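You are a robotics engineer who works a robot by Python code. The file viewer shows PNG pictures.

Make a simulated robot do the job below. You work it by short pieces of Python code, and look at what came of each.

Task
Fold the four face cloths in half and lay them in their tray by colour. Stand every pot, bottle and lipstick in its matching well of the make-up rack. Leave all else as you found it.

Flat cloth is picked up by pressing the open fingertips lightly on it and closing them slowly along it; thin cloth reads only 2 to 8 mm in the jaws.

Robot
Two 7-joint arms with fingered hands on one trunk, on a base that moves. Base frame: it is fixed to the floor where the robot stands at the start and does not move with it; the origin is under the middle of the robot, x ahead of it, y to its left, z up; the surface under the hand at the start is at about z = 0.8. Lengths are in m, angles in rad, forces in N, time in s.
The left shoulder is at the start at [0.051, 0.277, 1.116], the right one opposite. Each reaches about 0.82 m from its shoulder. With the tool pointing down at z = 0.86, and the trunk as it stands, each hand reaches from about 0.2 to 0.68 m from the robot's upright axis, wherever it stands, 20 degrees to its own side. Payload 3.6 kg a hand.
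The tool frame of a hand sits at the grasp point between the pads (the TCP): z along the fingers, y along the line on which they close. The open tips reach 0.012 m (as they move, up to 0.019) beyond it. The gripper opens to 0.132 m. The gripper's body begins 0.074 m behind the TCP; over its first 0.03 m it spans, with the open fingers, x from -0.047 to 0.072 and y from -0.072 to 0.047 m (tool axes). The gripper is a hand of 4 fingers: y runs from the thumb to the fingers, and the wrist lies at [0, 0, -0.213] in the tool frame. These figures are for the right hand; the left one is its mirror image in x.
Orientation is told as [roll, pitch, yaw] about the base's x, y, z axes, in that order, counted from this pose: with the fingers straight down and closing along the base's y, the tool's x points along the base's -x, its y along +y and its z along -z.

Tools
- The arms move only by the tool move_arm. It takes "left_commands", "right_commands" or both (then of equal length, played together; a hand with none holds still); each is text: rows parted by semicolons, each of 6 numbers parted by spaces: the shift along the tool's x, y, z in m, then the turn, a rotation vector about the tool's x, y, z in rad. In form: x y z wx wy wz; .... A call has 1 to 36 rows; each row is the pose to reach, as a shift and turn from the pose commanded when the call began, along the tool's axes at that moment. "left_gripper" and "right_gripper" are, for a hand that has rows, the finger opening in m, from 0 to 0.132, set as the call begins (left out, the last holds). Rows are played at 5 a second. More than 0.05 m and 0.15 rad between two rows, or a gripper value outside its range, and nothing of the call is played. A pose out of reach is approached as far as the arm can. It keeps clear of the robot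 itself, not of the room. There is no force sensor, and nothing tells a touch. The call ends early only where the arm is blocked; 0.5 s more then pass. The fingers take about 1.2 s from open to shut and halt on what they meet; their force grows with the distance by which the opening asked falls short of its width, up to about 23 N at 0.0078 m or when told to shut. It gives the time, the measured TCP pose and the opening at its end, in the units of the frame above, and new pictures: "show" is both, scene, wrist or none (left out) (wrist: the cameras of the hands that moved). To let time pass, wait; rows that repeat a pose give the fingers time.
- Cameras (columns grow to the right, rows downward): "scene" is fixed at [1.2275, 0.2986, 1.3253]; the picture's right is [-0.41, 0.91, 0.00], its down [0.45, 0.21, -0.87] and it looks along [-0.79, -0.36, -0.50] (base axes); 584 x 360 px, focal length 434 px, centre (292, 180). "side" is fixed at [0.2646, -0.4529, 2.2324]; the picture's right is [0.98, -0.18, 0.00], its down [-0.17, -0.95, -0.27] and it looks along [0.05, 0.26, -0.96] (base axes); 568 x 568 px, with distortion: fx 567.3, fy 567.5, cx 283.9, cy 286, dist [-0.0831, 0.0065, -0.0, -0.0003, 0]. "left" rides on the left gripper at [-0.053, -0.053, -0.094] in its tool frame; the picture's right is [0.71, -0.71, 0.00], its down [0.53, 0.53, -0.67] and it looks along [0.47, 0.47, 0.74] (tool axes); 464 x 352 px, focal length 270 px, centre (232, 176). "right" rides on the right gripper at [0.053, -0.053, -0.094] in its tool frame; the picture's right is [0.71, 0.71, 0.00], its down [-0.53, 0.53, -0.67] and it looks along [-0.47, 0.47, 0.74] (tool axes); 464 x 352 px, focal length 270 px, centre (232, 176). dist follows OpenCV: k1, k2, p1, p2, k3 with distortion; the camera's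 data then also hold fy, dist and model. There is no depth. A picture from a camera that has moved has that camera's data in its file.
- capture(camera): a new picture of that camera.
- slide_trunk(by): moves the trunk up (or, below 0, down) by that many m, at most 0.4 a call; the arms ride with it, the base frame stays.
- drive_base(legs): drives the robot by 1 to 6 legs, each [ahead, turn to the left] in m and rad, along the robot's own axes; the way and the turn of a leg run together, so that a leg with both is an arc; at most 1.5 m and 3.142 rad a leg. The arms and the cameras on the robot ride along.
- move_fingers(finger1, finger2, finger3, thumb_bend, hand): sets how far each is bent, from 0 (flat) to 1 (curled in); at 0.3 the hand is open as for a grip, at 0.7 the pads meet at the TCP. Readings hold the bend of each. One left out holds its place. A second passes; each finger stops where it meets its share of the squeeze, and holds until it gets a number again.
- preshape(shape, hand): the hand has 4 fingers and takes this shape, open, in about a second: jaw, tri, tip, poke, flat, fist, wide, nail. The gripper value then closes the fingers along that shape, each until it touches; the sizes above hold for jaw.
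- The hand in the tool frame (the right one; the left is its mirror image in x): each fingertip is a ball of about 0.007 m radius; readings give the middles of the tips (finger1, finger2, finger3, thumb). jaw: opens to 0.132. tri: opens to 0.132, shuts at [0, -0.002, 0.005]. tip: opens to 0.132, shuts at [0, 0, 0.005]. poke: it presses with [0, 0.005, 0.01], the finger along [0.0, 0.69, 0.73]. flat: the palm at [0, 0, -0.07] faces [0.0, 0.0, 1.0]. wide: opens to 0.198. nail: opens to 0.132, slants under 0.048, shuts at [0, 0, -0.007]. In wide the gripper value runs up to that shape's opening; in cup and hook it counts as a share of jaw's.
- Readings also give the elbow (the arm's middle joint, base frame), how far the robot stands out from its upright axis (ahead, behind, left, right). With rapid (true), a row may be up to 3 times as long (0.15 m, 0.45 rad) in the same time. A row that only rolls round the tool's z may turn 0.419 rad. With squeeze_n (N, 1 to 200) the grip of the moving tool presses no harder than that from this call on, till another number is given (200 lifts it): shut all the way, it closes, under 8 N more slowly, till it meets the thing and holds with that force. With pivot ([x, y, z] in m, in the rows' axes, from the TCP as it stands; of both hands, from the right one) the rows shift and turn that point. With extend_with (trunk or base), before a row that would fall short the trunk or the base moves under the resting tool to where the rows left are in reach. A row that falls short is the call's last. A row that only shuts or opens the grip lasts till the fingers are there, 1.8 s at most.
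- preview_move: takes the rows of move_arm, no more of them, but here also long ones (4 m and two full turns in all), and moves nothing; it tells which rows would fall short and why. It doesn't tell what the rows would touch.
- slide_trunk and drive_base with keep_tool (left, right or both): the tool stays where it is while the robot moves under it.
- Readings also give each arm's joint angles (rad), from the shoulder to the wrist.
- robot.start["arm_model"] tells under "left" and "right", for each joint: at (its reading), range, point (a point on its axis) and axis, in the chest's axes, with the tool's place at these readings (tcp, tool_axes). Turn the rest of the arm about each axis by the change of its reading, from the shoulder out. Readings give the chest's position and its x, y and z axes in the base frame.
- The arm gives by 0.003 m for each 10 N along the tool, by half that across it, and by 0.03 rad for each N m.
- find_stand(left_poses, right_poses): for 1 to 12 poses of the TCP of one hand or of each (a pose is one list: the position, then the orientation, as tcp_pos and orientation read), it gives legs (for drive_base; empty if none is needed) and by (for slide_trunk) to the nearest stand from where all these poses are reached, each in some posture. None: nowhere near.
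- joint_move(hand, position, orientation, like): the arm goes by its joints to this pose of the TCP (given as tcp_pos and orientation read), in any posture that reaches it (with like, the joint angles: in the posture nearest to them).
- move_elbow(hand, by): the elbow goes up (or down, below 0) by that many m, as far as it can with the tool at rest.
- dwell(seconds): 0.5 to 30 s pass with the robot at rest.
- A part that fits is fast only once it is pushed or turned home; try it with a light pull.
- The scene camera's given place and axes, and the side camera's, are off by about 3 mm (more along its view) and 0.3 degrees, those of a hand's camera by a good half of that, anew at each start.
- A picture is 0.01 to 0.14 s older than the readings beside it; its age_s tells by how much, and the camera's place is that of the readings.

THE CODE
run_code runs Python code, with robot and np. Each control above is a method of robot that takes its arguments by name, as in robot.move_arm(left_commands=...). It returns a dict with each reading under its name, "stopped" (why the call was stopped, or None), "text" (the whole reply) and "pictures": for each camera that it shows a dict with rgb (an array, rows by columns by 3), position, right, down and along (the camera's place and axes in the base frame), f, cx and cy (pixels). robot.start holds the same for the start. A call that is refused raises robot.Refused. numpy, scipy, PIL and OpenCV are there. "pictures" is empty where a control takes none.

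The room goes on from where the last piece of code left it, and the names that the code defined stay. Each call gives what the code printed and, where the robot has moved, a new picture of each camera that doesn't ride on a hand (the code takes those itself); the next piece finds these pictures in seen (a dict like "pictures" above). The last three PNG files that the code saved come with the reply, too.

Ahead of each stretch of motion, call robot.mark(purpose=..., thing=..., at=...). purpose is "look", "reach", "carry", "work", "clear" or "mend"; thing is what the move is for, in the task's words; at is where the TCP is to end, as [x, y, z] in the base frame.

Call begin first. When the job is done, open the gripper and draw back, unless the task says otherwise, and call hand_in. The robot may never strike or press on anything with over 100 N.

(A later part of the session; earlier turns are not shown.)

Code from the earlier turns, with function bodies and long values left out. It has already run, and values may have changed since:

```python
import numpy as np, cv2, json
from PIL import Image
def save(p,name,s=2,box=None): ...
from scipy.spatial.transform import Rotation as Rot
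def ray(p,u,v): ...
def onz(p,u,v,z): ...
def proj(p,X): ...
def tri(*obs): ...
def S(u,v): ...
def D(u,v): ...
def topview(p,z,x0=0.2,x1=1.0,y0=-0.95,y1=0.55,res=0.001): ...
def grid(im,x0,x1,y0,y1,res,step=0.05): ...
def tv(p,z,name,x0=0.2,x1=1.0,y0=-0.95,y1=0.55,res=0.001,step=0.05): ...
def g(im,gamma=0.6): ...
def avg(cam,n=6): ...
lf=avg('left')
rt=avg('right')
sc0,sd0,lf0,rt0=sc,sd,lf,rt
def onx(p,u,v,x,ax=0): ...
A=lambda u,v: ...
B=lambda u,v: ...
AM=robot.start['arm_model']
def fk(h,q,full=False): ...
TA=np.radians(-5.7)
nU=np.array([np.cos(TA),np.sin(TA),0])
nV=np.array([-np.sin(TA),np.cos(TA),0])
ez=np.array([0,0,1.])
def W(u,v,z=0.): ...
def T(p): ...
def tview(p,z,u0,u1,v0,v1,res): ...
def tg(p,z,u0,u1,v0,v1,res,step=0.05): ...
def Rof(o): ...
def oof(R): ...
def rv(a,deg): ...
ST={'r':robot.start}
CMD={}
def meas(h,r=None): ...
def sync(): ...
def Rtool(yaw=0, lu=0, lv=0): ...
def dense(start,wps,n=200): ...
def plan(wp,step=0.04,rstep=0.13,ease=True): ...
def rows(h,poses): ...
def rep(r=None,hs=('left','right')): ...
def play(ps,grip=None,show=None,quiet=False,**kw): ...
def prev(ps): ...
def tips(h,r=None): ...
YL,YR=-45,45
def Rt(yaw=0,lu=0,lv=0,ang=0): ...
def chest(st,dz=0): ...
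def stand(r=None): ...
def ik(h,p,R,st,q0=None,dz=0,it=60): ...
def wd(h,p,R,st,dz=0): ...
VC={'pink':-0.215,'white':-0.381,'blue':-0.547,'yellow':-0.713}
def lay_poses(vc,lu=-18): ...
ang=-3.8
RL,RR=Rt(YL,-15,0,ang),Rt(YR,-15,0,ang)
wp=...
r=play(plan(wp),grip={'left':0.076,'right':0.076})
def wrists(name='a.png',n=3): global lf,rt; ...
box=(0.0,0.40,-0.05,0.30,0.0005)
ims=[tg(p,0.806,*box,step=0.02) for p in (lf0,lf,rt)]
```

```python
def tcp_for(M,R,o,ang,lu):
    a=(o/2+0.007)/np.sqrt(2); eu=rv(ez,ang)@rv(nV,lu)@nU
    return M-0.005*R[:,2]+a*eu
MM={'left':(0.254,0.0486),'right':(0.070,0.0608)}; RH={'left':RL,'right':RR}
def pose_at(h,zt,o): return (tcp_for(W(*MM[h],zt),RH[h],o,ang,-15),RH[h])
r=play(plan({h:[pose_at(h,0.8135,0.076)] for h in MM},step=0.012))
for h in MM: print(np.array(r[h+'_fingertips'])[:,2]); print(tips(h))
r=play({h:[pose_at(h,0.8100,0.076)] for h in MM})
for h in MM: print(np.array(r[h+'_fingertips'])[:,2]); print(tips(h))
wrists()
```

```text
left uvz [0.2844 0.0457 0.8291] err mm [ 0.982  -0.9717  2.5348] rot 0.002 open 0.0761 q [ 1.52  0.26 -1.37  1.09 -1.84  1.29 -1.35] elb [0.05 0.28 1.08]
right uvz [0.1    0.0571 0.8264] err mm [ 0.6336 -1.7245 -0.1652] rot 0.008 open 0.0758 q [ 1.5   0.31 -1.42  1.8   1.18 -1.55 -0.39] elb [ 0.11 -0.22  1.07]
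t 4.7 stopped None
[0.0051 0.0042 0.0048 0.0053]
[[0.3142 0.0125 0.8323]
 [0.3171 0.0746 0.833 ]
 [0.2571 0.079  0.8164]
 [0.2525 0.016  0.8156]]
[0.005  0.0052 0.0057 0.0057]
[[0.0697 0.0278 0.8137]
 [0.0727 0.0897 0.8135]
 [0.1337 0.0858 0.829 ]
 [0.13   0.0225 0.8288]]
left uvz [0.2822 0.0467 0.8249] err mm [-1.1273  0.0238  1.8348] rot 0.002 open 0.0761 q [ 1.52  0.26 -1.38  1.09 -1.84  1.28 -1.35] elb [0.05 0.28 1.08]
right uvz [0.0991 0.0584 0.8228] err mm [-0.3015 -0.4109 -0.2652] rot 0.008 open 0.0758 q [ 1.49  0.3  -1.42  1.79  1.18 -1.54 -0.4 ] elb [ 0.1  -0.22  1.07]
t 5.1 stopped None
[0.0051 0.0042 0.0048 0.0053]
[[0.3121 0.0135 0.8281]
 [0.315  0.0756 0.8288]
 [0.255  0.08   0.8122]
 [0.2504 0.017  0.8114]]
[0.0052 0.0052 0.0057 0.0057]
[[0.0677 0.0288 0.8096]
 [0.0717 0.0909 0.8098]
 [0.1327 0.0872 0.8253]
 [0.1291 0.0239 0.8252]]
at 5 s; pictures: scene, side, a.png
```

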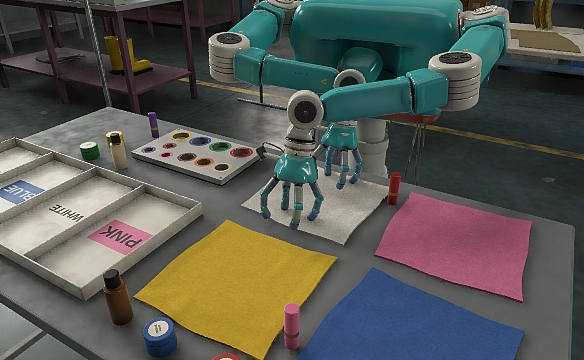

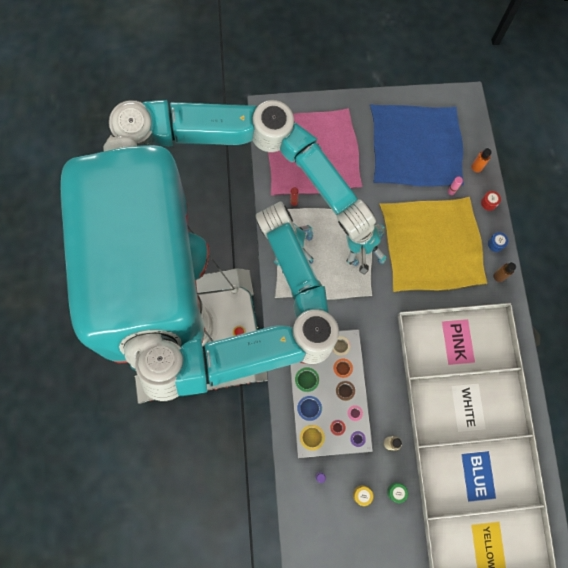

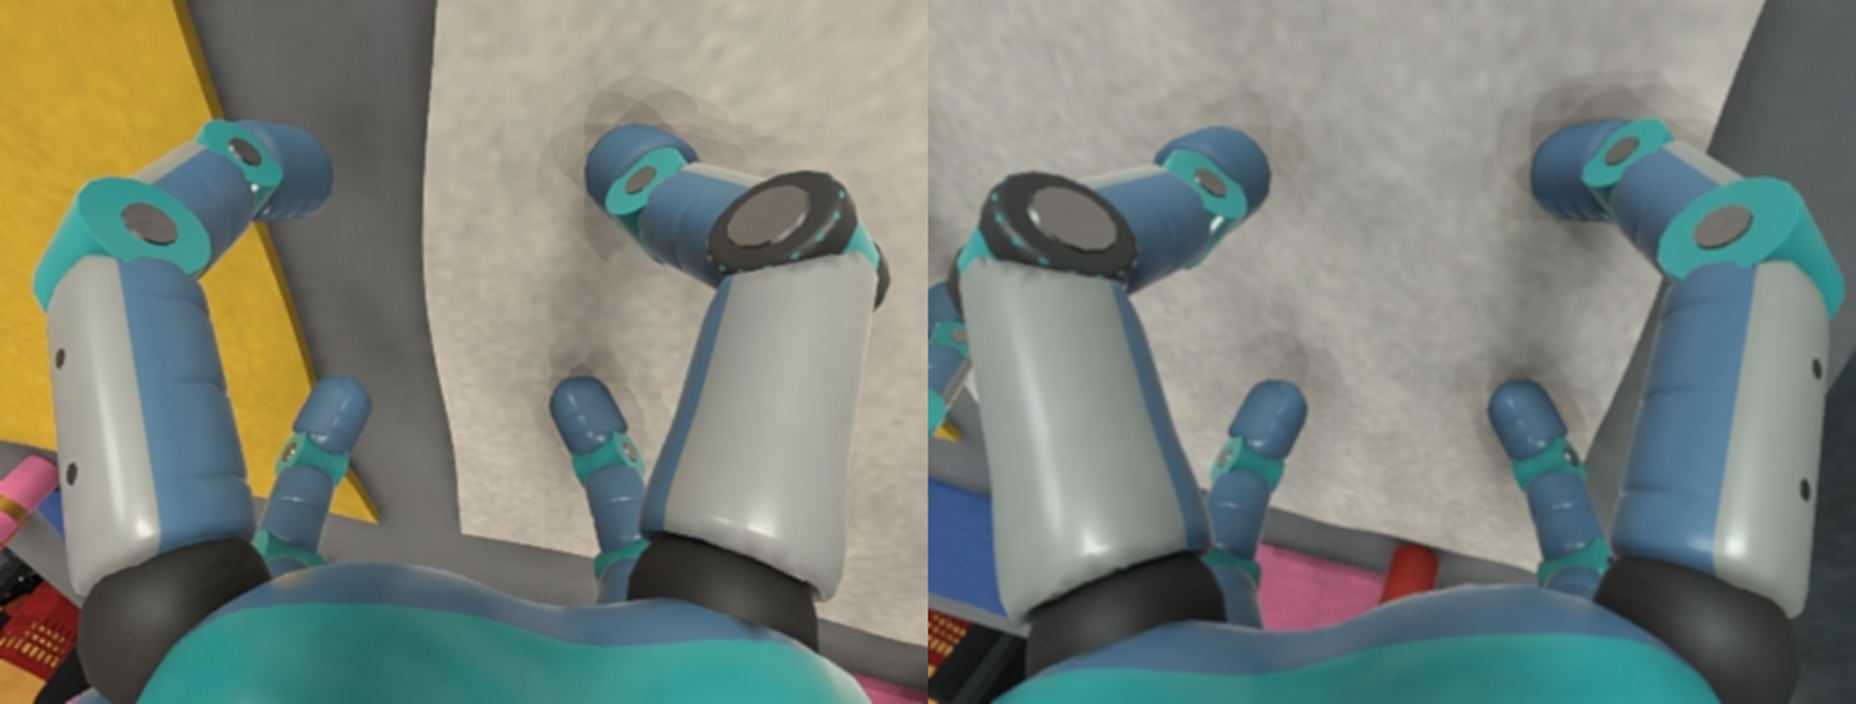

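```python
lfa,rta=lf,rt
robot.mark(purpose='work',thing='white face cloth',at=pose_at('left',0.807,0.0)[0].tolist())
ZT={'left':0.8065,'right':0.8075}
r=play({h:[pose_at(h,ZT[h],0.076)] for h in MM})
for h in MM: print(np.array(r[h+'_fingertips'])); print(tips(h))
wrists()
def tipshift(a,b,pts):
    out=[]
    for (x,y) in pts:
        A=cv2.cvtColor(a['rgb'],cv2.COLOR_RGB2GRAY).astype(np.float32);B=cv2.cvtColor(b['rgb'],cv2.COLOR_RGB2GRAY).astype(np.float32)
        p1,st,e=cv2.calcOpticalFlowPyrLK(A.astype(np.uint8),B.astype(np.uint8),np.float32([[[x,y]]]),None,winSize=(17,17),maxLevel=1)
        out.append((p1[0,0]-[x,y]).round(1))
    return np.array(out).tolist()
TP=[(122,76),(320,90),(150,225),(310,228)]
TPR=[(464-x,y) for x,y in TP]
print(tipshift(lfa,lf,TP),tipshift(rta,rt,TPR))
```

```text
left uvz [0.2831 0.047  0.8236] err mm [-0.2516  0.3122  4.0348] rot 0.002 open 0.076 q [ 1.52  0.26 -1.38  1.08 -1.85  1.28 -1.36] elb [0.05 0.28 1.07]
right uvz [0.099  0.0595 0.823 ] err mm [-0.4108  0.6837  2.4348] rot 0.010 open 0.0758 q [ 1.49  0.3  -1.42  1.79  1.18 -1.54 -0.4 ] elb [ 0.1  -0.22  1.07]
t 5.6 stopped None
[[-0.0445  0.0004  0.0051]
 [ 0.0002  0.0437  0.0042]
 [ 0.0446 -0.0002  0.0048]
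 [-0.0004 -0.0454  0.0045]]
[[0.313  0.0137 0.8268]
 [0.3159 0.0759 0.8275]
 [0.2559 0.0802 0.8109]
 [0.2515 0.0166 0.811 ]]
[[ 0.0448  0.0002  0.0052]
 [ 0.0007  0.0441  0.0052]
 [-0.044  -0.0004  0.0057]
 [ 0.0006 -0.0455  0.0057]]
[[0.0676 0.0299 0.8098]
 [0.0716 0.092  0.8101]
 [0.1326 0.0883 0.8255]
 [0.1291 0.025  0.8253]]
[[0.0, -0.0], [-0.2, 0.2], [0.0, 0.0], [0.3, 0.2]] [[0.4, -0.1], [0.1, 0.0], [0.1, 0.2], [0.1, 0.2]]
at 6 s; pictures: scene, side, a.png
```

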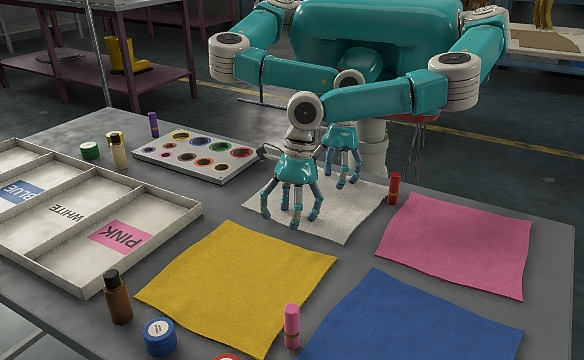

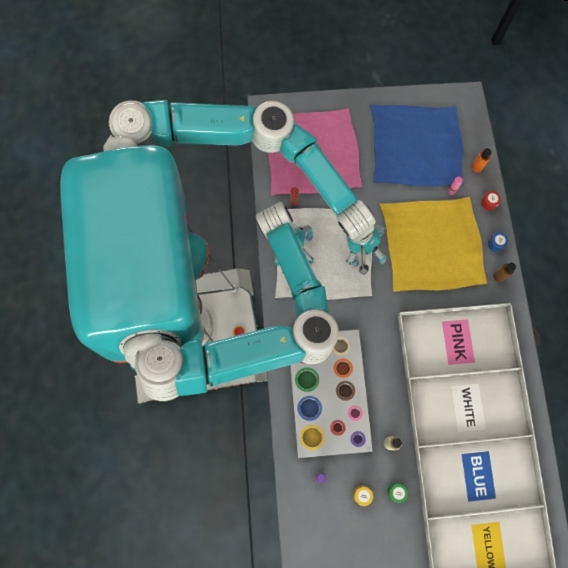

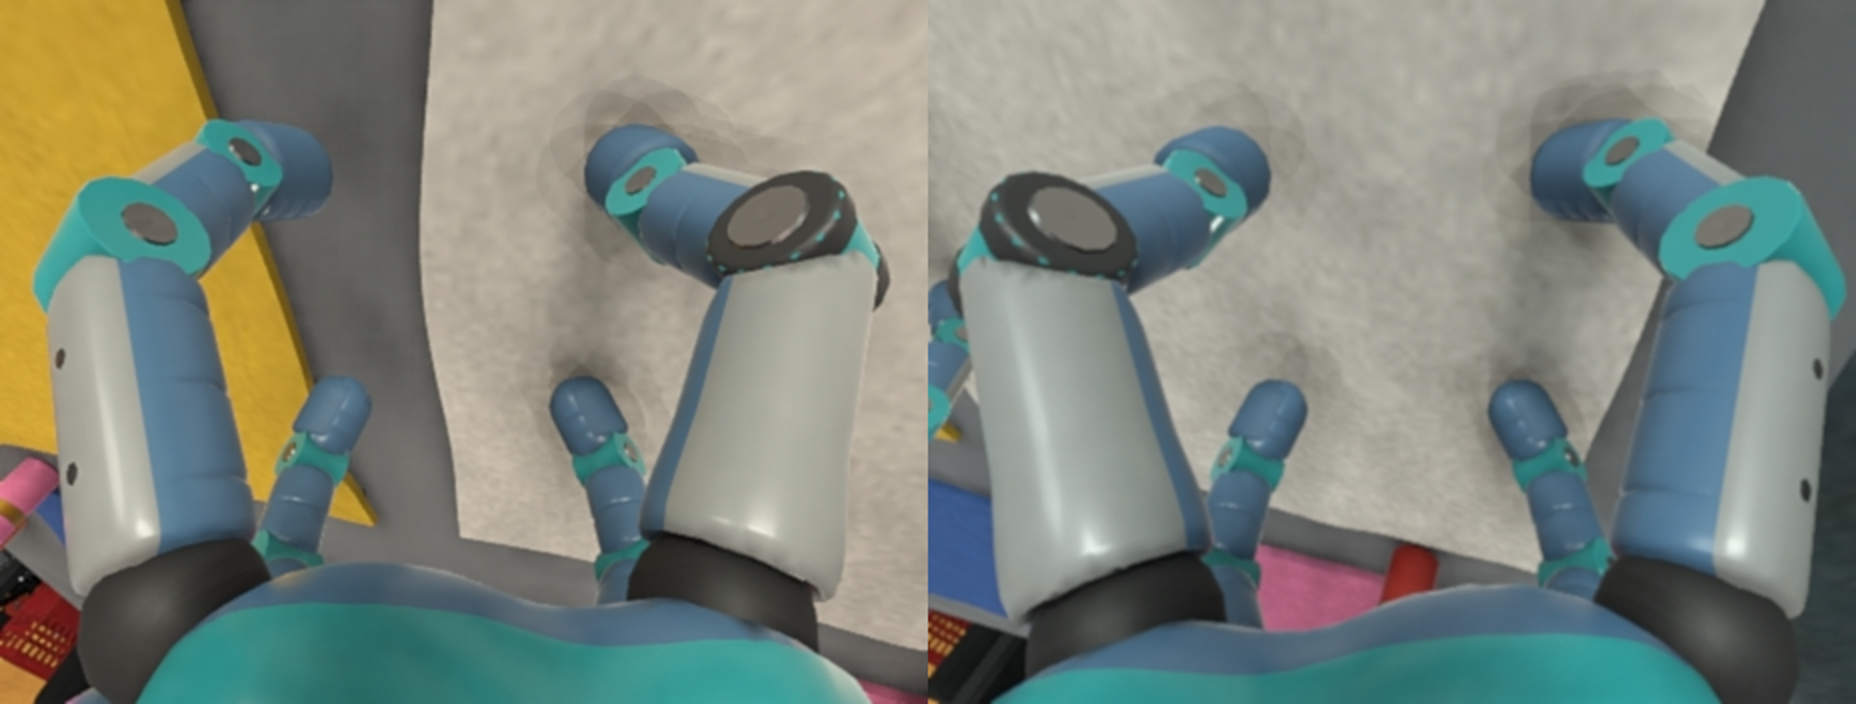

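```python
ZT={'left':0.807,'right':0.808}
for o in (0.060,0.044):
    r=play({h:[pose_at(h,ZT[h],o)] for h in MM},grip={h:o for h in MM})
    for h in MM: print(tips(h).round(4).tolist())
wrists()
save(robot.capture(camera='scene')['pictures']['scene'],'b.png',6,(220,130,420,260))
```

```text
left uvz [0.2785 0.0469 0.8216] err mm [ 0.5835 -0.1088  2.9989] rot 0.002 open 0.064 q [ 1.51  0.27 -1.38  1.12 -1.85  1.28 -1.33] elb [0.05 0.28 1.07]
right uvz [0.0954 0.059  0.8218] err mm [ 1.479  -0.235   2.1989] rot 0.010 open 0.064 q [ 1.49  0.3  -1.42  1.8   1.17 -1.55 -0.38] elb [ 0.1  -0.22  1.07]
t 6.3 stopped None
[[0.3038, 0.0183, 0.8243], [0.3081, 0.0721, 0.824], [0.2546, 0.0773, 0.8099], [0.2514, 0.0204, 0.8087]]
[[0.0678, 0.0329, 0.8099], [0.0707, 0.0892, 0.8104], [0.1242, 0.084, 0.8246], [0.1215, 0.0302, 0.8229]]
left uvz [0.2713 0.0474 0.819 ] err mm [-1.1485  0.018   1.863 ] rot 0.004 open 0.0404 q [ 1.5   0.29 -1.39  1.16 -1.86  1.28 -1.3 ] elb [0.05 0.29 1.07]
right uvz [0.0901 0.0602 0.8188] err mm [1.5879 0.578  0.663 ] rot 0.007 open 0.047 q [ 1.49  0.29 -1.43  1.81  1.16 -1.55 -0.36] elb [ 0.1  -0.21  1.07]
t 7.0 stopped None
[[0.2874, 0.0305, 0.8192], [0.2891, 0.062, 0.8196], [0.2583, 0.0645, 0.811], [0.254, 0.0308, 0.8102]]
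[[0.0689, 0.0401, 0.8093], [0.0723, 0.0817, 0.8101], [0.1119, 0.0788, 0.8183], [0.1088, 0.0389, 0.8194]]
at 7 s; pictures: scene, side, a.png, b.png
```

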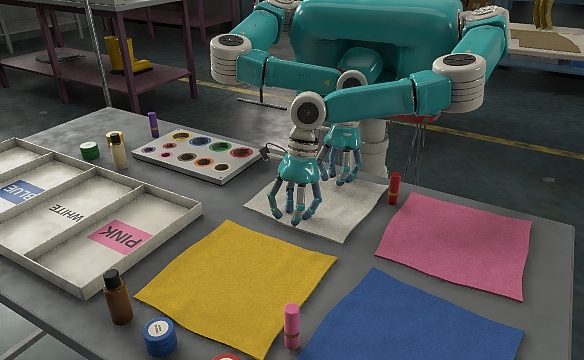

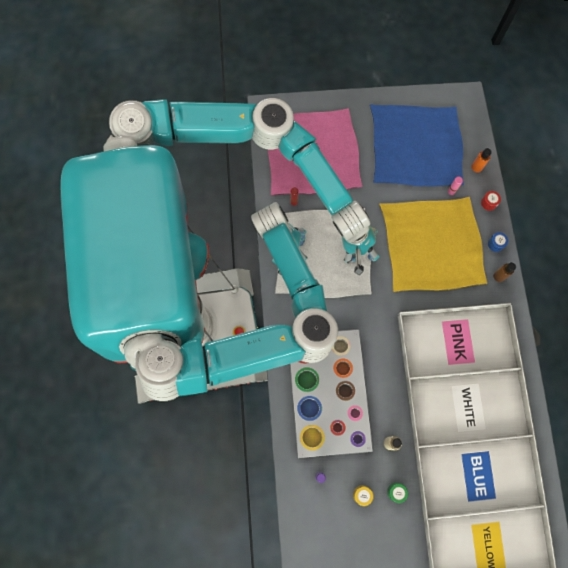

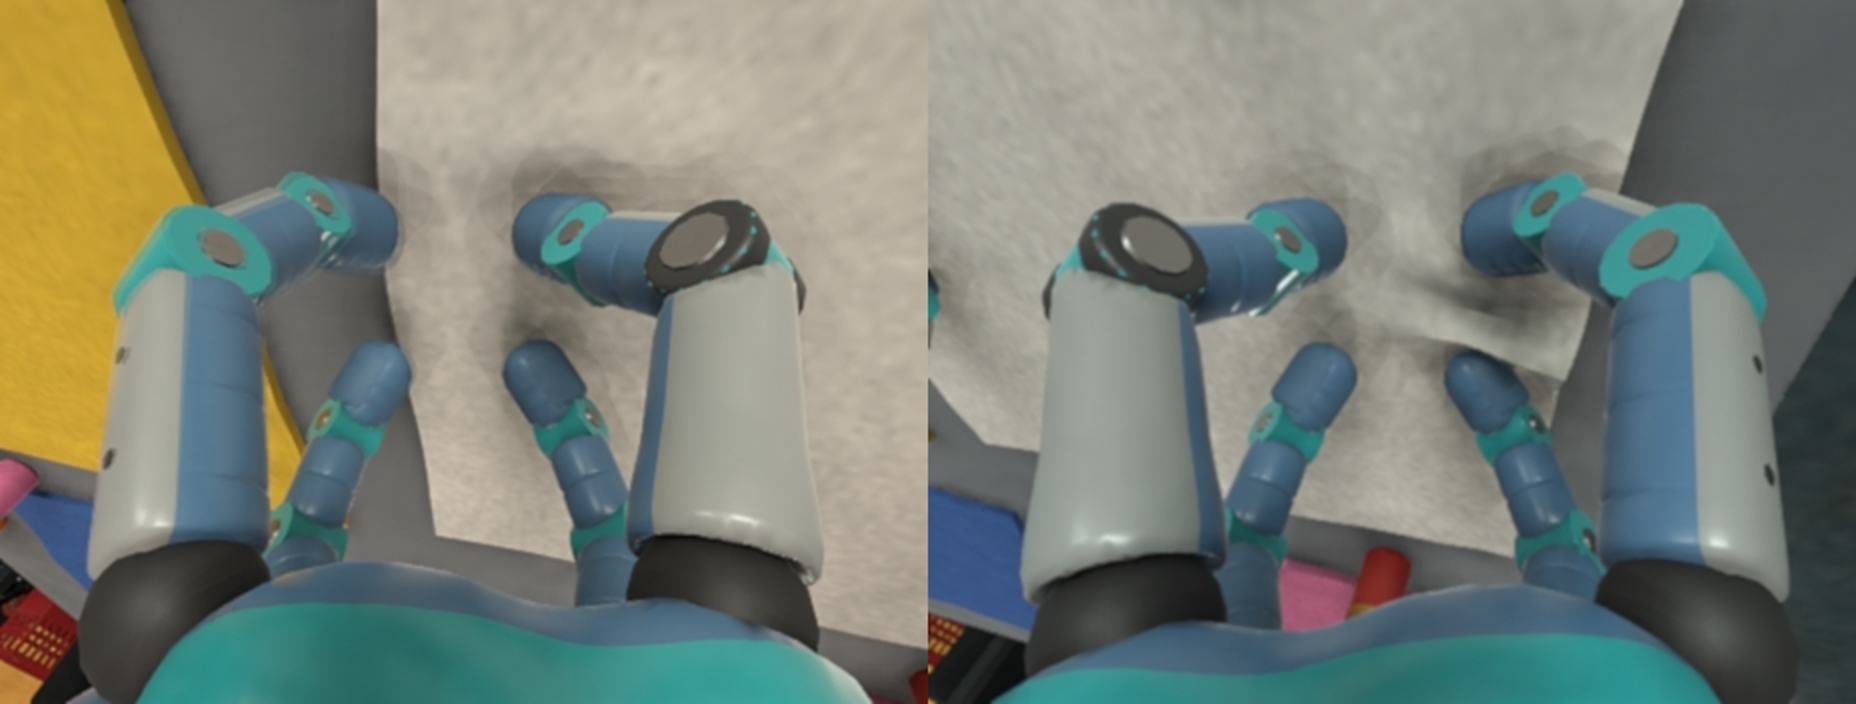

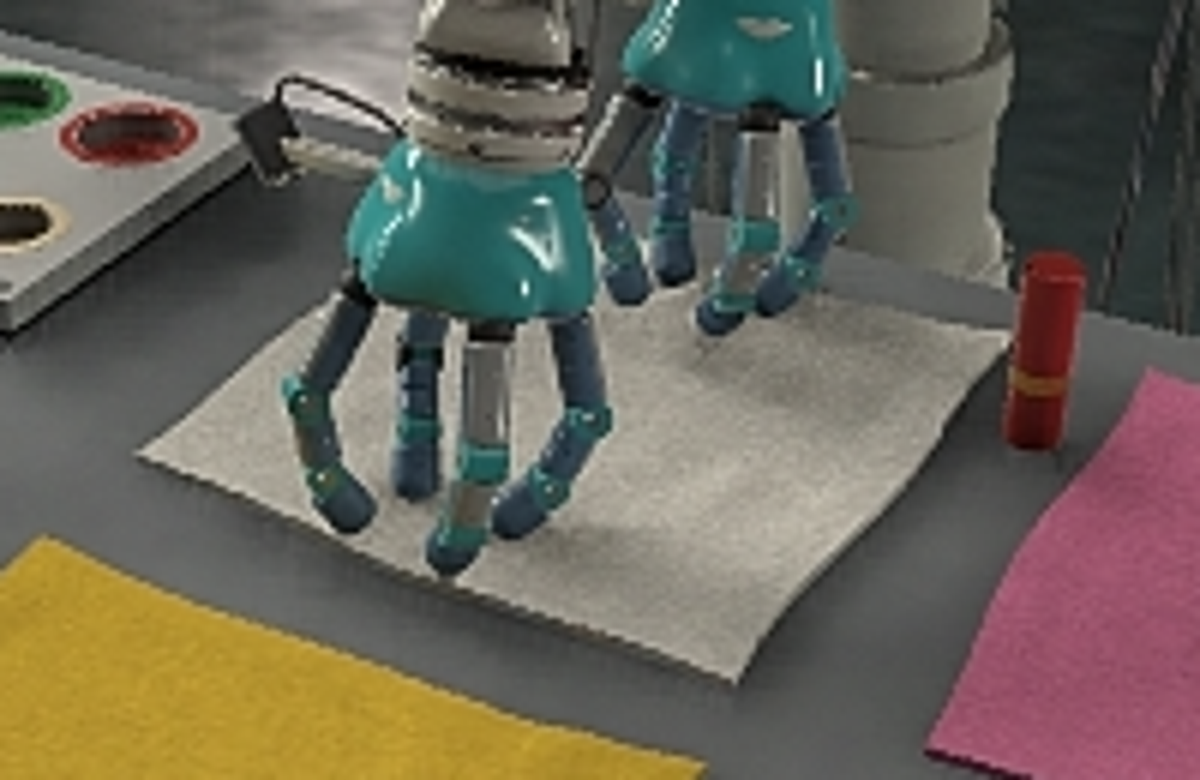

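```python
for o in (0.030,0.016):
    r=play({h:[pose_at(h,ZT[h],o)] for h in MM},grip={h:o for h in MM})
    for h in MM: print(tips(h).round(4).tolist())
wrists()
save(robot.capture(camera='scene')['pictures']['scene'],'b.png',6,(220,130,420,260))
```

```text
left uvz [0.27   0.0463 0.8193] err mm [ 2.3283 -1.433   3.4441] rot 0.003 open 0.0291 q [ 1.5   0.29 -1.39  1.18 -1.86  1.28 -1.29] elb [0.05 0.29 1.07]
right uvz [0.0839 0.0605 0.8185] err mm [0.1893 0.6503 1.6441] rot 0.007 open 0.0301 q [ 1.48  0.28 -1.43  1.82  1.16 -1.56 -0.35] elb [ 0.1  -0.21  1.06]
t 8.6 stopped None
[[0.2852, 0.03, 0.8181], [0.286, 0.0598, 0.8178], [0.2586, 0.0607, 0.8111], [0.2567, 0.0317, 0.8103]]
[[0.0698, 0.0462, 0.8101], [0.072, 0.0764, 0.8097], [0.1, 0.0742, 0.8182], [0.0989, 0.0441, 0.8174]]
left uvz [0.2635 0.0481 0.8165] err mm [0.5817 0.1121 1.9252] rot 0.003 open 0.0179 q [ 1.5   0.3  -1.4   1.22 -1.87  1.28 -1.27] elb [0.05 0.29 1.07]
right uvz [0.0792 0.0608 0.8159] err mm [0.3131 0.5731 0.3252] rot 0.008 open 0.0194 q [ 1.48  0.28 -1.44  1.83  1.15 -1.56 -0.33] elb [ 0.1  -0.21  1.06]
t 9.4 stopped None
[[0.2672, 0.0436, 0.818], [0.2666, 0.0508, 0.8176], [0.2578, 0.0544, 0.8126], [0.2561, 0.0407, 0.8119]]
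[[0.0713, 0.0527, 0.8122], [0.0718, 0.0694, 0.8108], [0.086, 0.0661, 0.8163], [0.0847, 0.0552, 0.8163]]
at 10 s; pictures: scene, side, a.png, b.png
```

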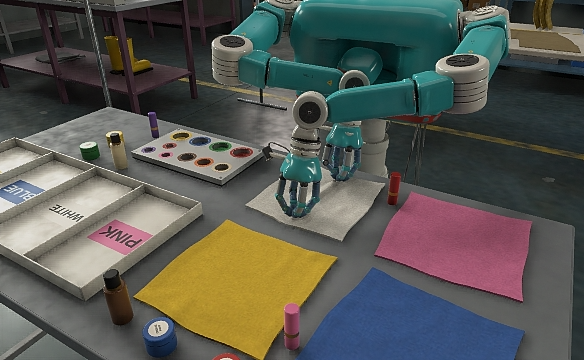

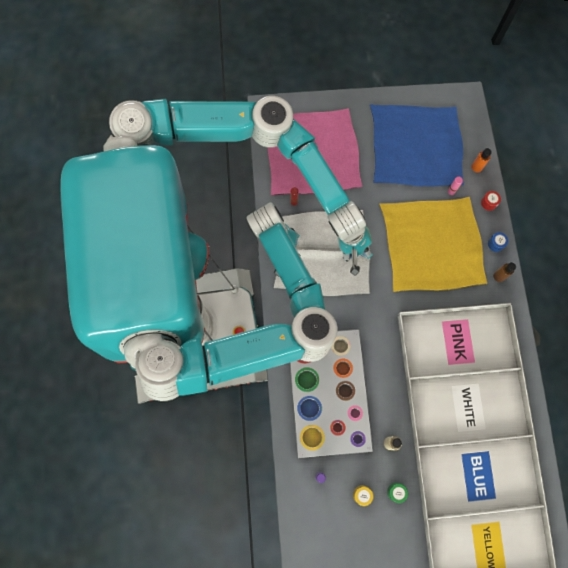

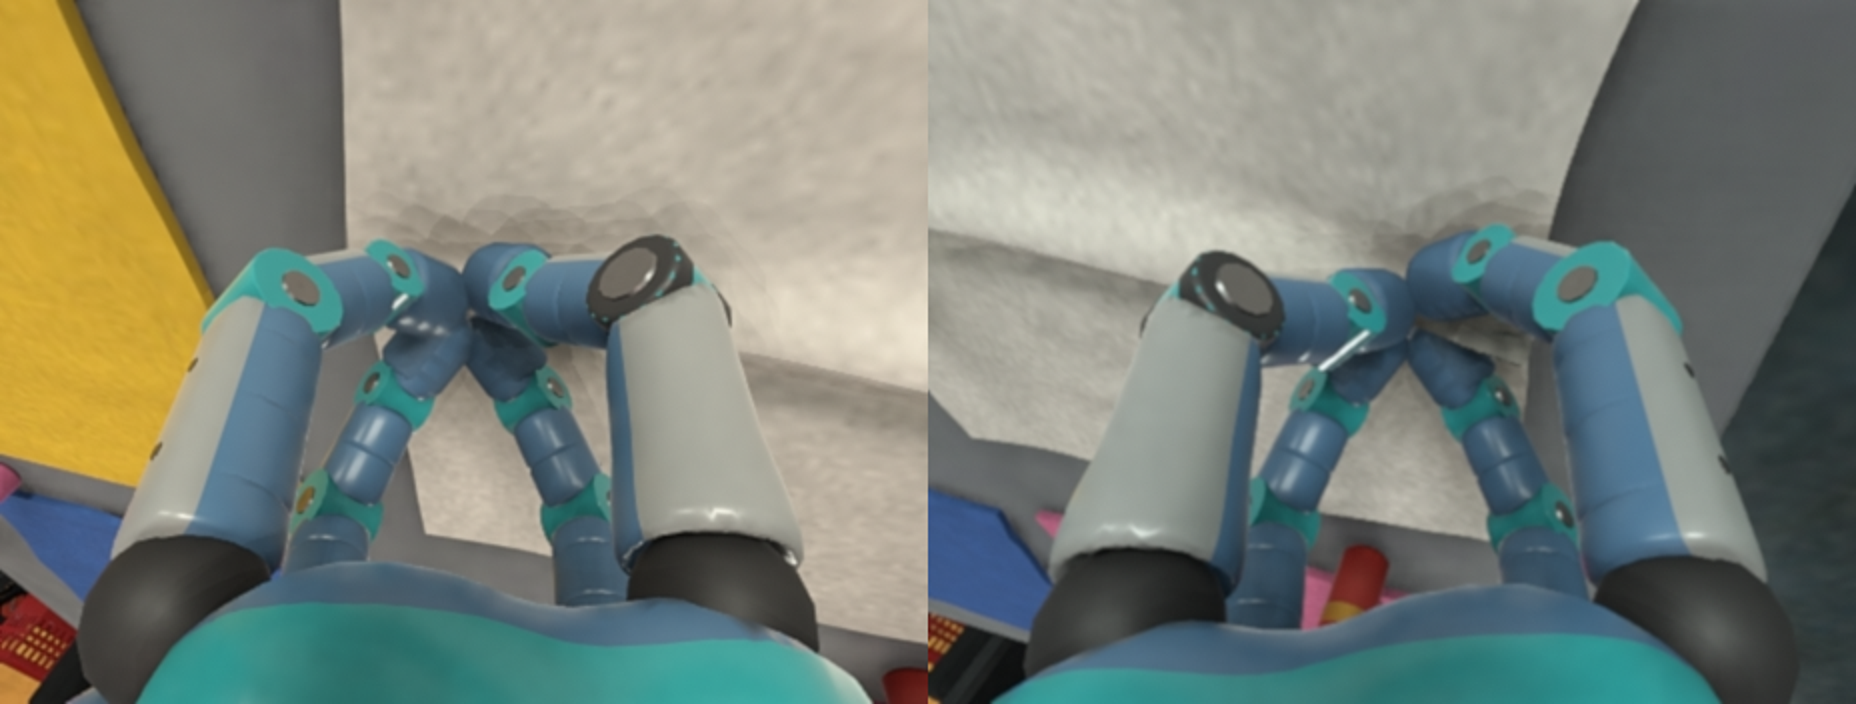

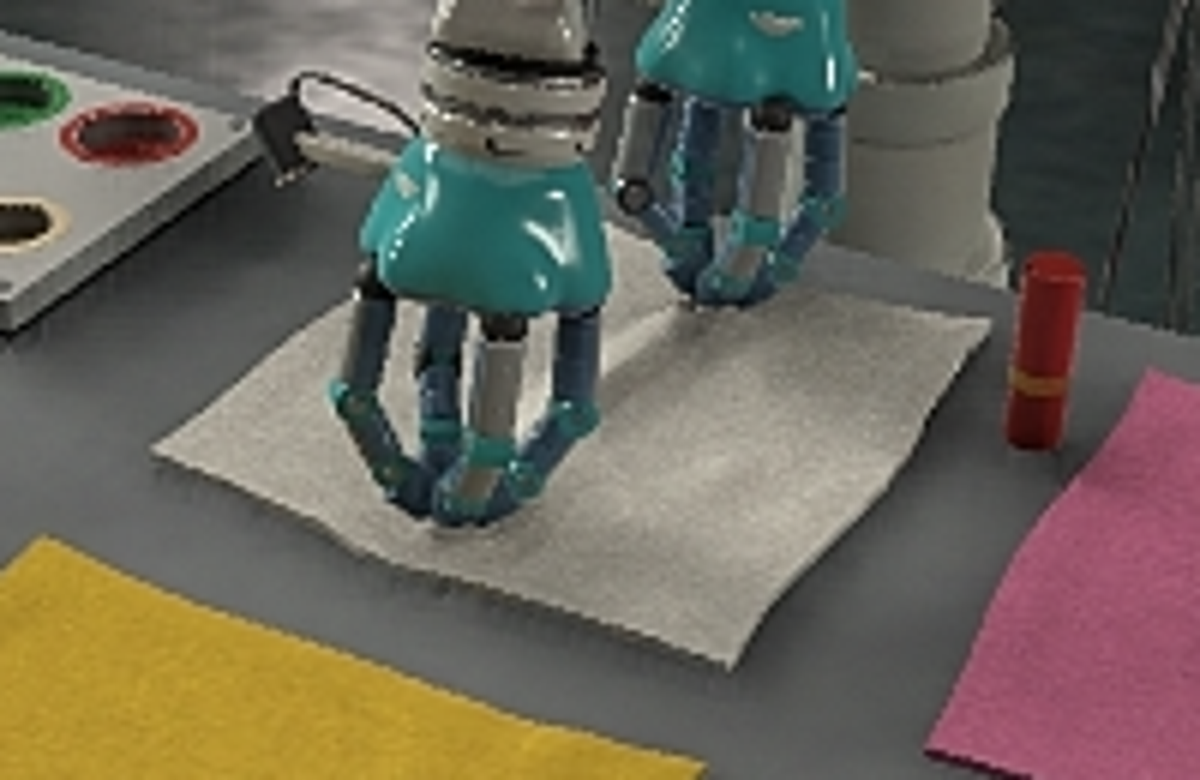

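```python
r=play({h:[pose_at(h,ZT[h],0.010)]*2 for h in MM},grip={h:0.0 for h in MM})
for h in MM: print(tips(h).round(4).tolist(), r[h+'_bend'])
r=play({h:[(CMD[h][0]+ez*d,CMD[h][1]) for d in (0.008,0.018,0.032)] for h in MM})
for h in MM: print(tips(h).round(4).tolist())
wrists()
save(robot.capture(camera='scene')['pictures']['scene'],'b.png',6,(220,130,420,260))
```

```text
left uvz [0.2616 0.0491 0.8162] err mm [0.716  0.9915 2.1742] rot 0.003 open 0.0144 q [ 1.5   0.31 -1.4   1.23 -1.88  1.28 -1.26] elb [0.05 0.3  1.07]
right uvz [0.0784 0.0604 0.8165] err mm [1.4919 0.0494 1.4742] rot 0.010 open 0.014 q [ 1.48  0.27 -1.44  1.83  1.15 -1.56 -0.32] elb [ 0.1  -0.21  1.06]
t 11.4 stopped None
[[0.2664, 0.0444, 0.8161], [0.2639, 0.0505, 0.8161], [0.2564, 0.055, 0.8125], [0.2554, 0.0417, 0.812]] [0.72, 0.73, 0.71, 0.66]
[[0.071, 0.0533, 0.8114], [0.0725, 0.0686, 0.812], [0.0843, 0.0654, 0.8173], [0.0795, 0.0595, 0.8176]] [0.69, 0.69, 0.72, 0.68]
left uvz [0.2605 0.0477 0.8481] err mm [-0.349  -0.4212  2.0742] rot 0.004 open 0.0144 q [ 1.54  0.34 -1.37  1.26 -1.84  1.33 -1.25] elb [0.05 0.3  1.09]
right uvz [0.0774 0.0604 0.845 ] err mm [ 0.4869  0.0496 -2.0258] rot 0.008 open 0.0139 q [ 1.52  0.3  -1.38  1.86  1.21 -1.6  -0.33] elb [ 0.1  -0.22  1.08]
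t 12.3 stopped None
[[0.2653, 0.043, 0.848], [0.2629, 0.0491, 0.848], [0.2553, 0.0536, 0.8444], [0.2543, 0.0403, 0.8439]]
[[0.07, 0.0533, 0.8399], [0.0715, 0.0686, 0.8405], [0.0834, 0.0654, 0.8458], [0.0785, 0.0595, 0.8461]]
at 13 s; pictures: scene, side, a.png, b.png
```

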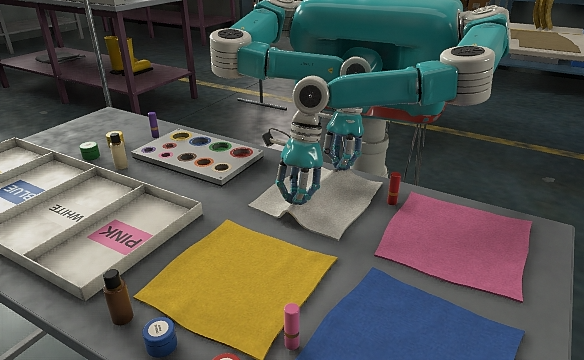

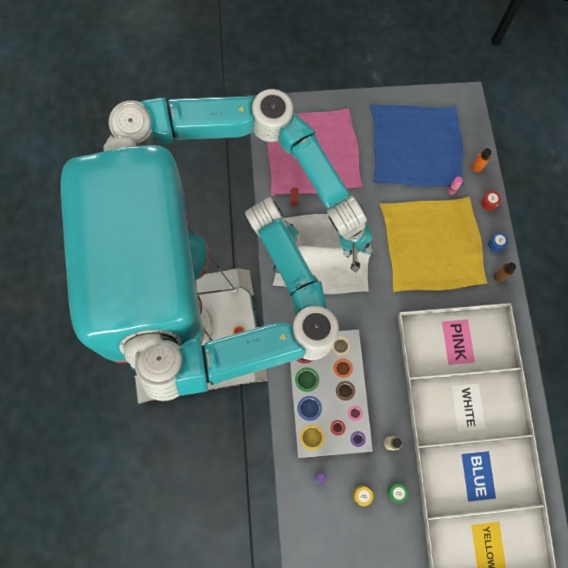

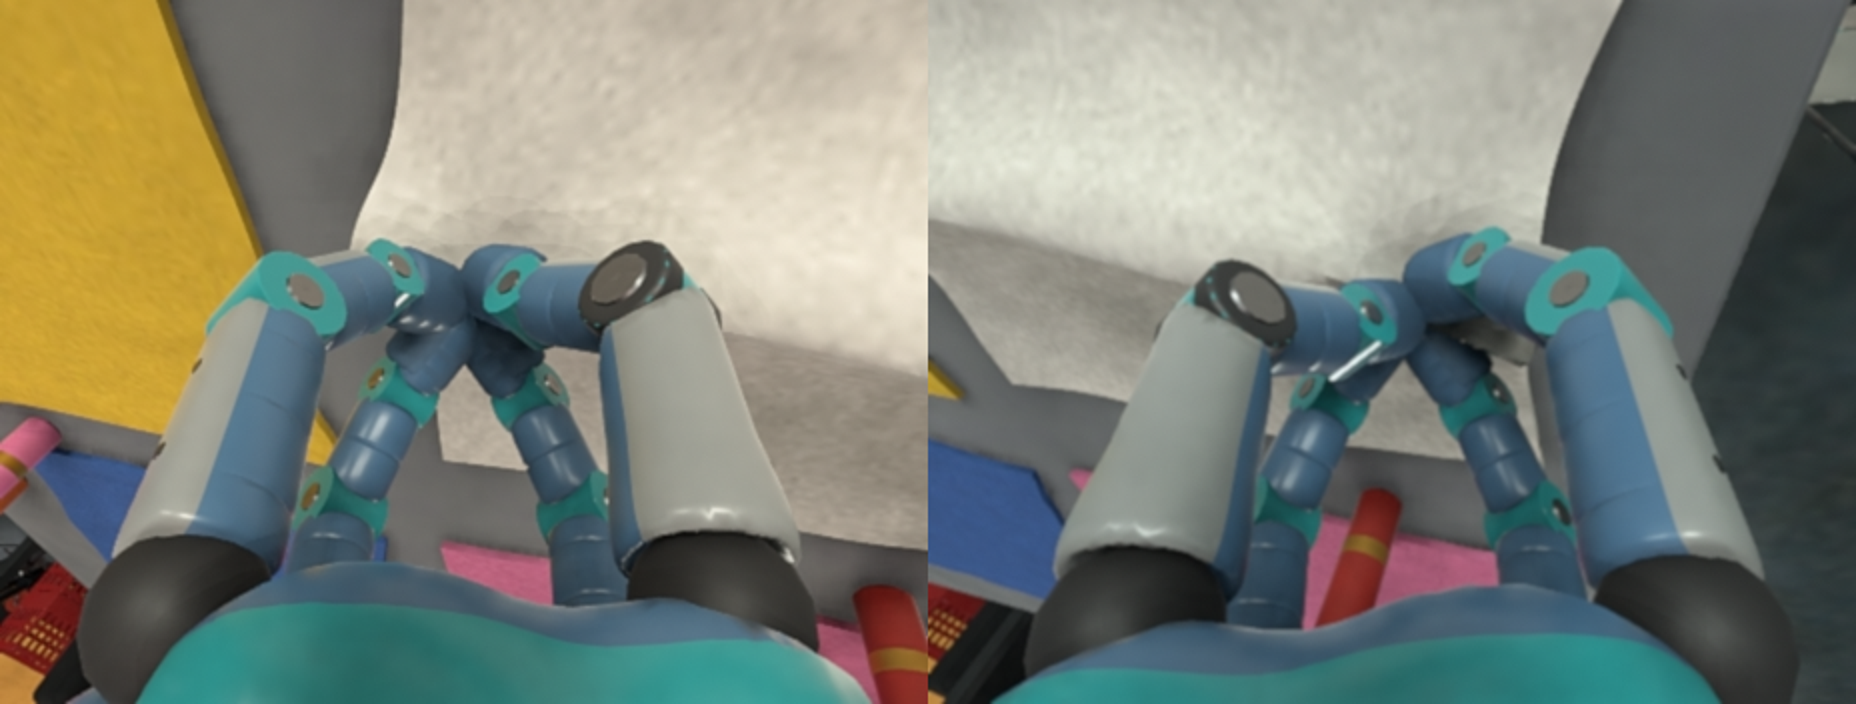

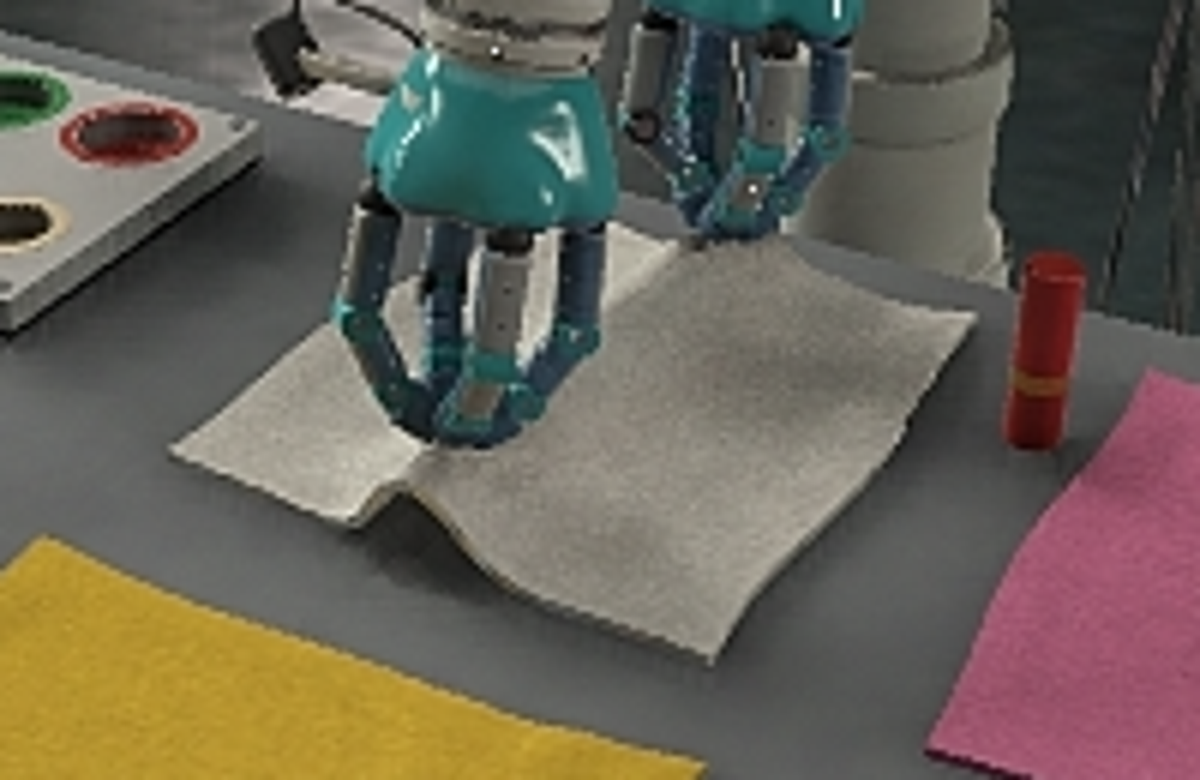

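```python
robot.mark(purpose='work',thing='white face cloth',at=W(0.26,0.048,0.97).tolist())
r=play(plan({'left':[(CMD['left'][0]+ez*0.122,CMD['left'][1])],'right':[(CMD['right'][0]+ez*0.125,CMD['right'][1])]},step=0.02))
wrists()
save(robot.capture(camera='scene')['pictures']['scene'],'b.png',6,(220,90,420,260))
```

```text
left uvz [0.2607 0.0479 0.9685] err mm [-0.1698 -0.2023  0.4742] rot 0.003 open 0.0123 q [ 1.72  0.39 -1.24  1.26 -1.7   1.51 -1.3 ] elb [0.05 0.3  1.16]
right uvz [0.0781 0.059  0.9715] err mm [ 1.2329 -1.3834 -0.5258] rot 0.007 open 0.0138 q [ 1.77  0.38 -1.21  1.87  1.51 -1.69 -0.36] elb [ 0.1  -0.22  1.17]
t 15.3 stopped None
at 17 s; pictures: scene, side, a.png, b.png
```

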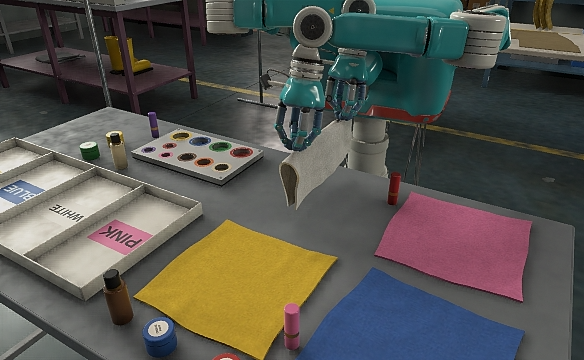

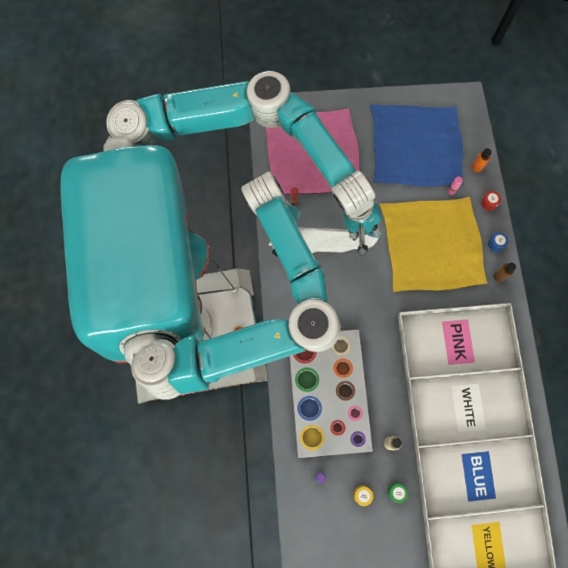

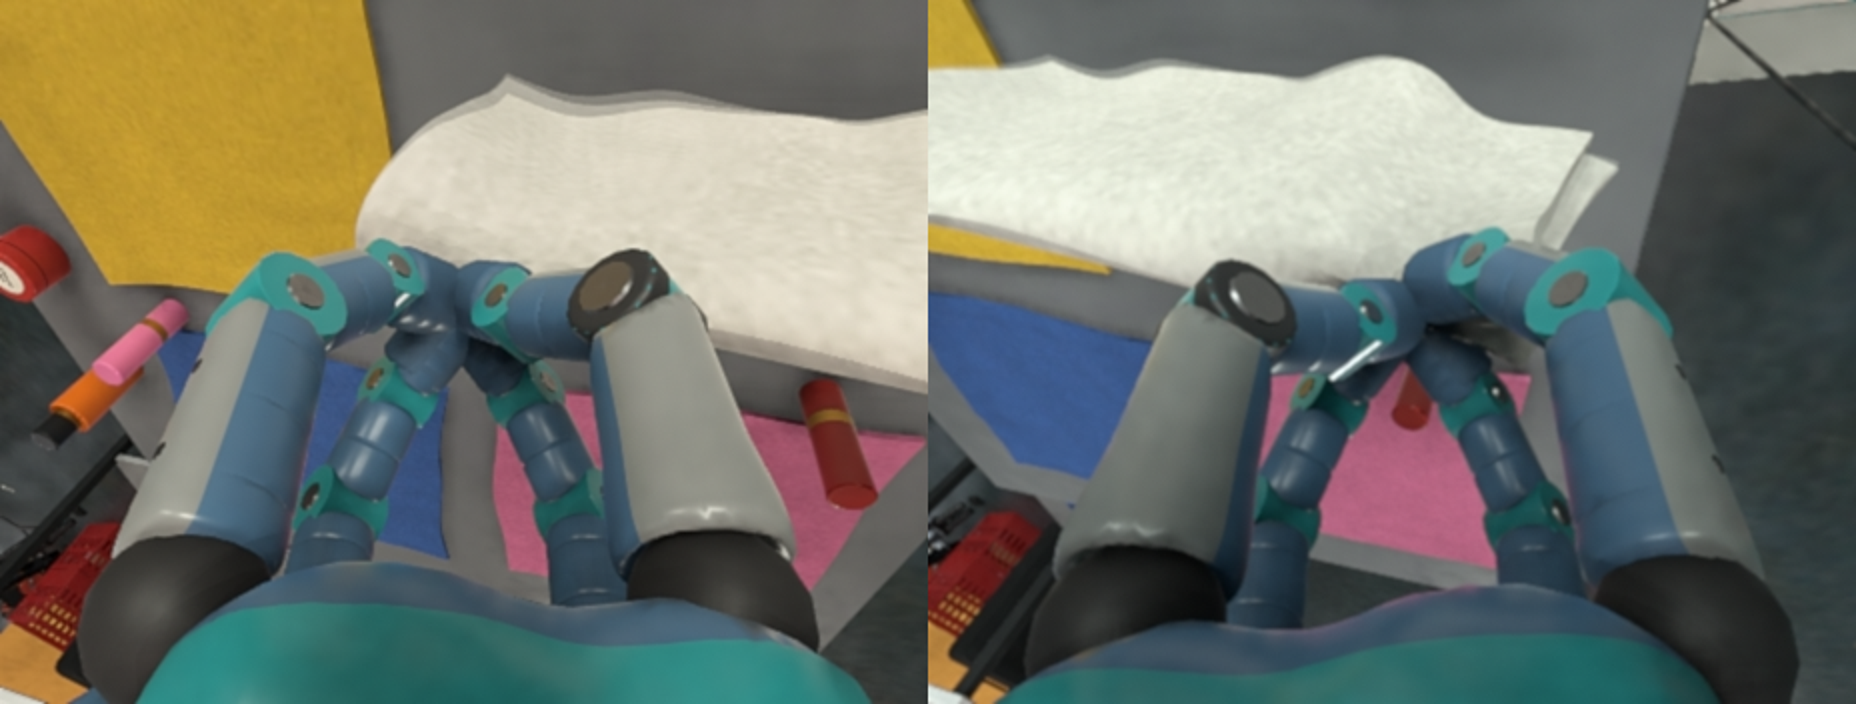

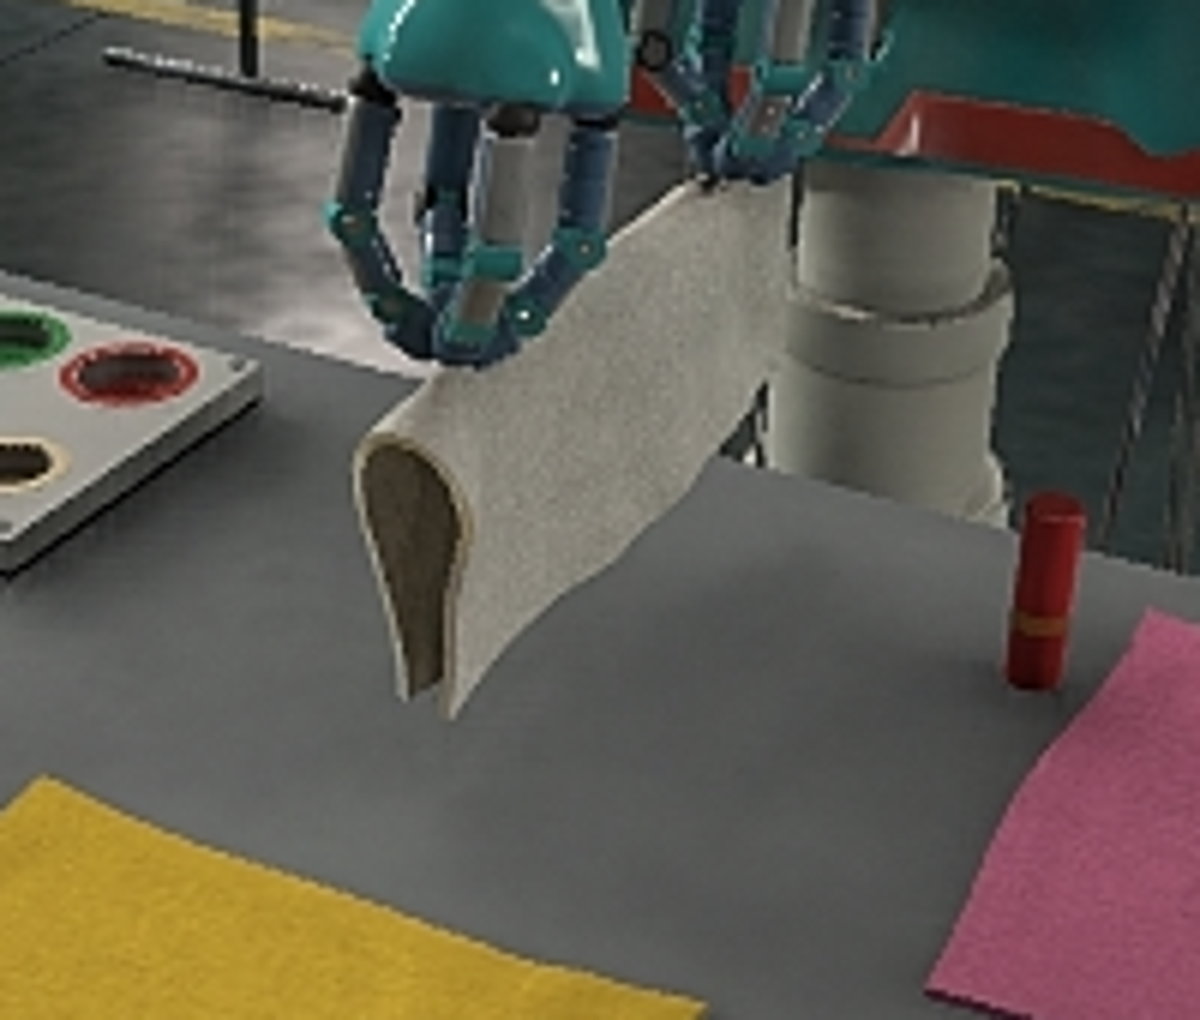

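```python
print(ST['r']['chest position'],stand())
LAY=[(-0.062,0.955,0),(-0.046,0.934,2),(-0.010,0.913,5),(0.025,0.880,9),(0.046,0.852,12),(0.052,0.838,12)]
def laypose(vc,k,lu,sep,uc=0.49,lv0=0):
    dv,z,lv=k
    return {'left':(W(uc+sep/2,vc+dv,z),Rt(YL,lu,lv+lv0)),'right':(W(uc-sep/2,vc+dv,z),Rt(YR,lu,lv+lv0))}
from scipy.optimize import minimize
def best(vc,lu,u0,sep=0.183,lv0=0):
    f=lambda x:max(wd(h,*laypose(vc,k,lu,sep,lv0=lv0)[h],(u0,x[0],x[1])) for k in LAY for h in ('left','right'))
    o=minimize(f,[vc+0.1,-25],method='Nelder-Mead'); return o.x,o.fun
for lu in (-15,-20,-25,-30):
    for u0 in (-0.125,-0.14): print(lu,u0,best(VC['white'],lu,u0))
def sim(st,legs,n=30):
    u,v,h=st; h=np.radians(h); out=[]
    for a,t in legs:
        for i in range(n):
            u+=a/n*np.cos(h+t/n/2); v+=a/n*np.sin(h+t/n/2); h+=t/n; out.append((u,v,np.degrees(h)))
    return np.array(out)
BODY=np.array([(0.064*np.cos(a),0.064*np.sin(a)) for a in np.linspace(0,6.28,16)]+[(0.085,0.07),(0.085,-0.07),(0.035,0.17),(0.035,-0.17),(-0.06,0.16),(-0.06,-0.16)])
def body_u(tr):
    h=np.radians(tr[:,2])[:,None]; return (tr[:,:1]+BODY[:,0]*np.cos(h)-BODY[:,1]*np.sin(h)).max()
def route(st,goal,rad=0.15):
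    # turn, straight, arc into the goal
    def legs(hm):
        t3=np.radians(goal[2])-hm; s=np.sign(t3); hg=np.radians(goal[2])
        c=np.array(goal[:2])+s*rad*np.array([-np.sin(hg),np.cos(hg)]); p=c-s*rad*np.array([-np.sin(hm),np.cos(hm)])
        return p,t3
    hm=np.arctan2(goal[1]-st[1],goal[0]-st[0])
    for i in range(50): p,t3=legs(hm); hm=np.arctan2(p[1]-st[1],p[0]-st[0])
    return [[0.,float(hm-np.radians(st[2]))],[float(np.linalg.norm(p-st[:2])),0.],[float(abs(t3)*rad),float(t3)]]
```

```text
[0.0124, 0.0, 1.0956] [-0.2792  0.0018  5.9865]
-15 -0.125 (array([ -0.2918, -25.8086]), np.float64(0.6178785938095295))
-15 -0.14 (array([ -0.2939, -25.3796]), np.float64(0.6305863056906021))
-20 -0.125 (array([ -0.29  , -26.1909]), np.float64(0.6028731612665263))
-20 -0.14 (array([ -0.2922, -25.726 ]), np.float64(0.6154732878430077))
-25 -0.125 (array([ -0.2885, -26.5462]), np.float64(0.5885110615687631))
-25 -0.14 (array([ -0.2908, -26.0444]), np.float64(0.6009985450367519))
-30 -0.125 (array([ -0.2871, -26.866 ]), np.float64(0.5749574377152755))
-30 -0.14 (array([ -0.2895, -26.3277]), np.float64(0.5873267045634374))
at 17 s; pictures: none, as the robot has not moved
```

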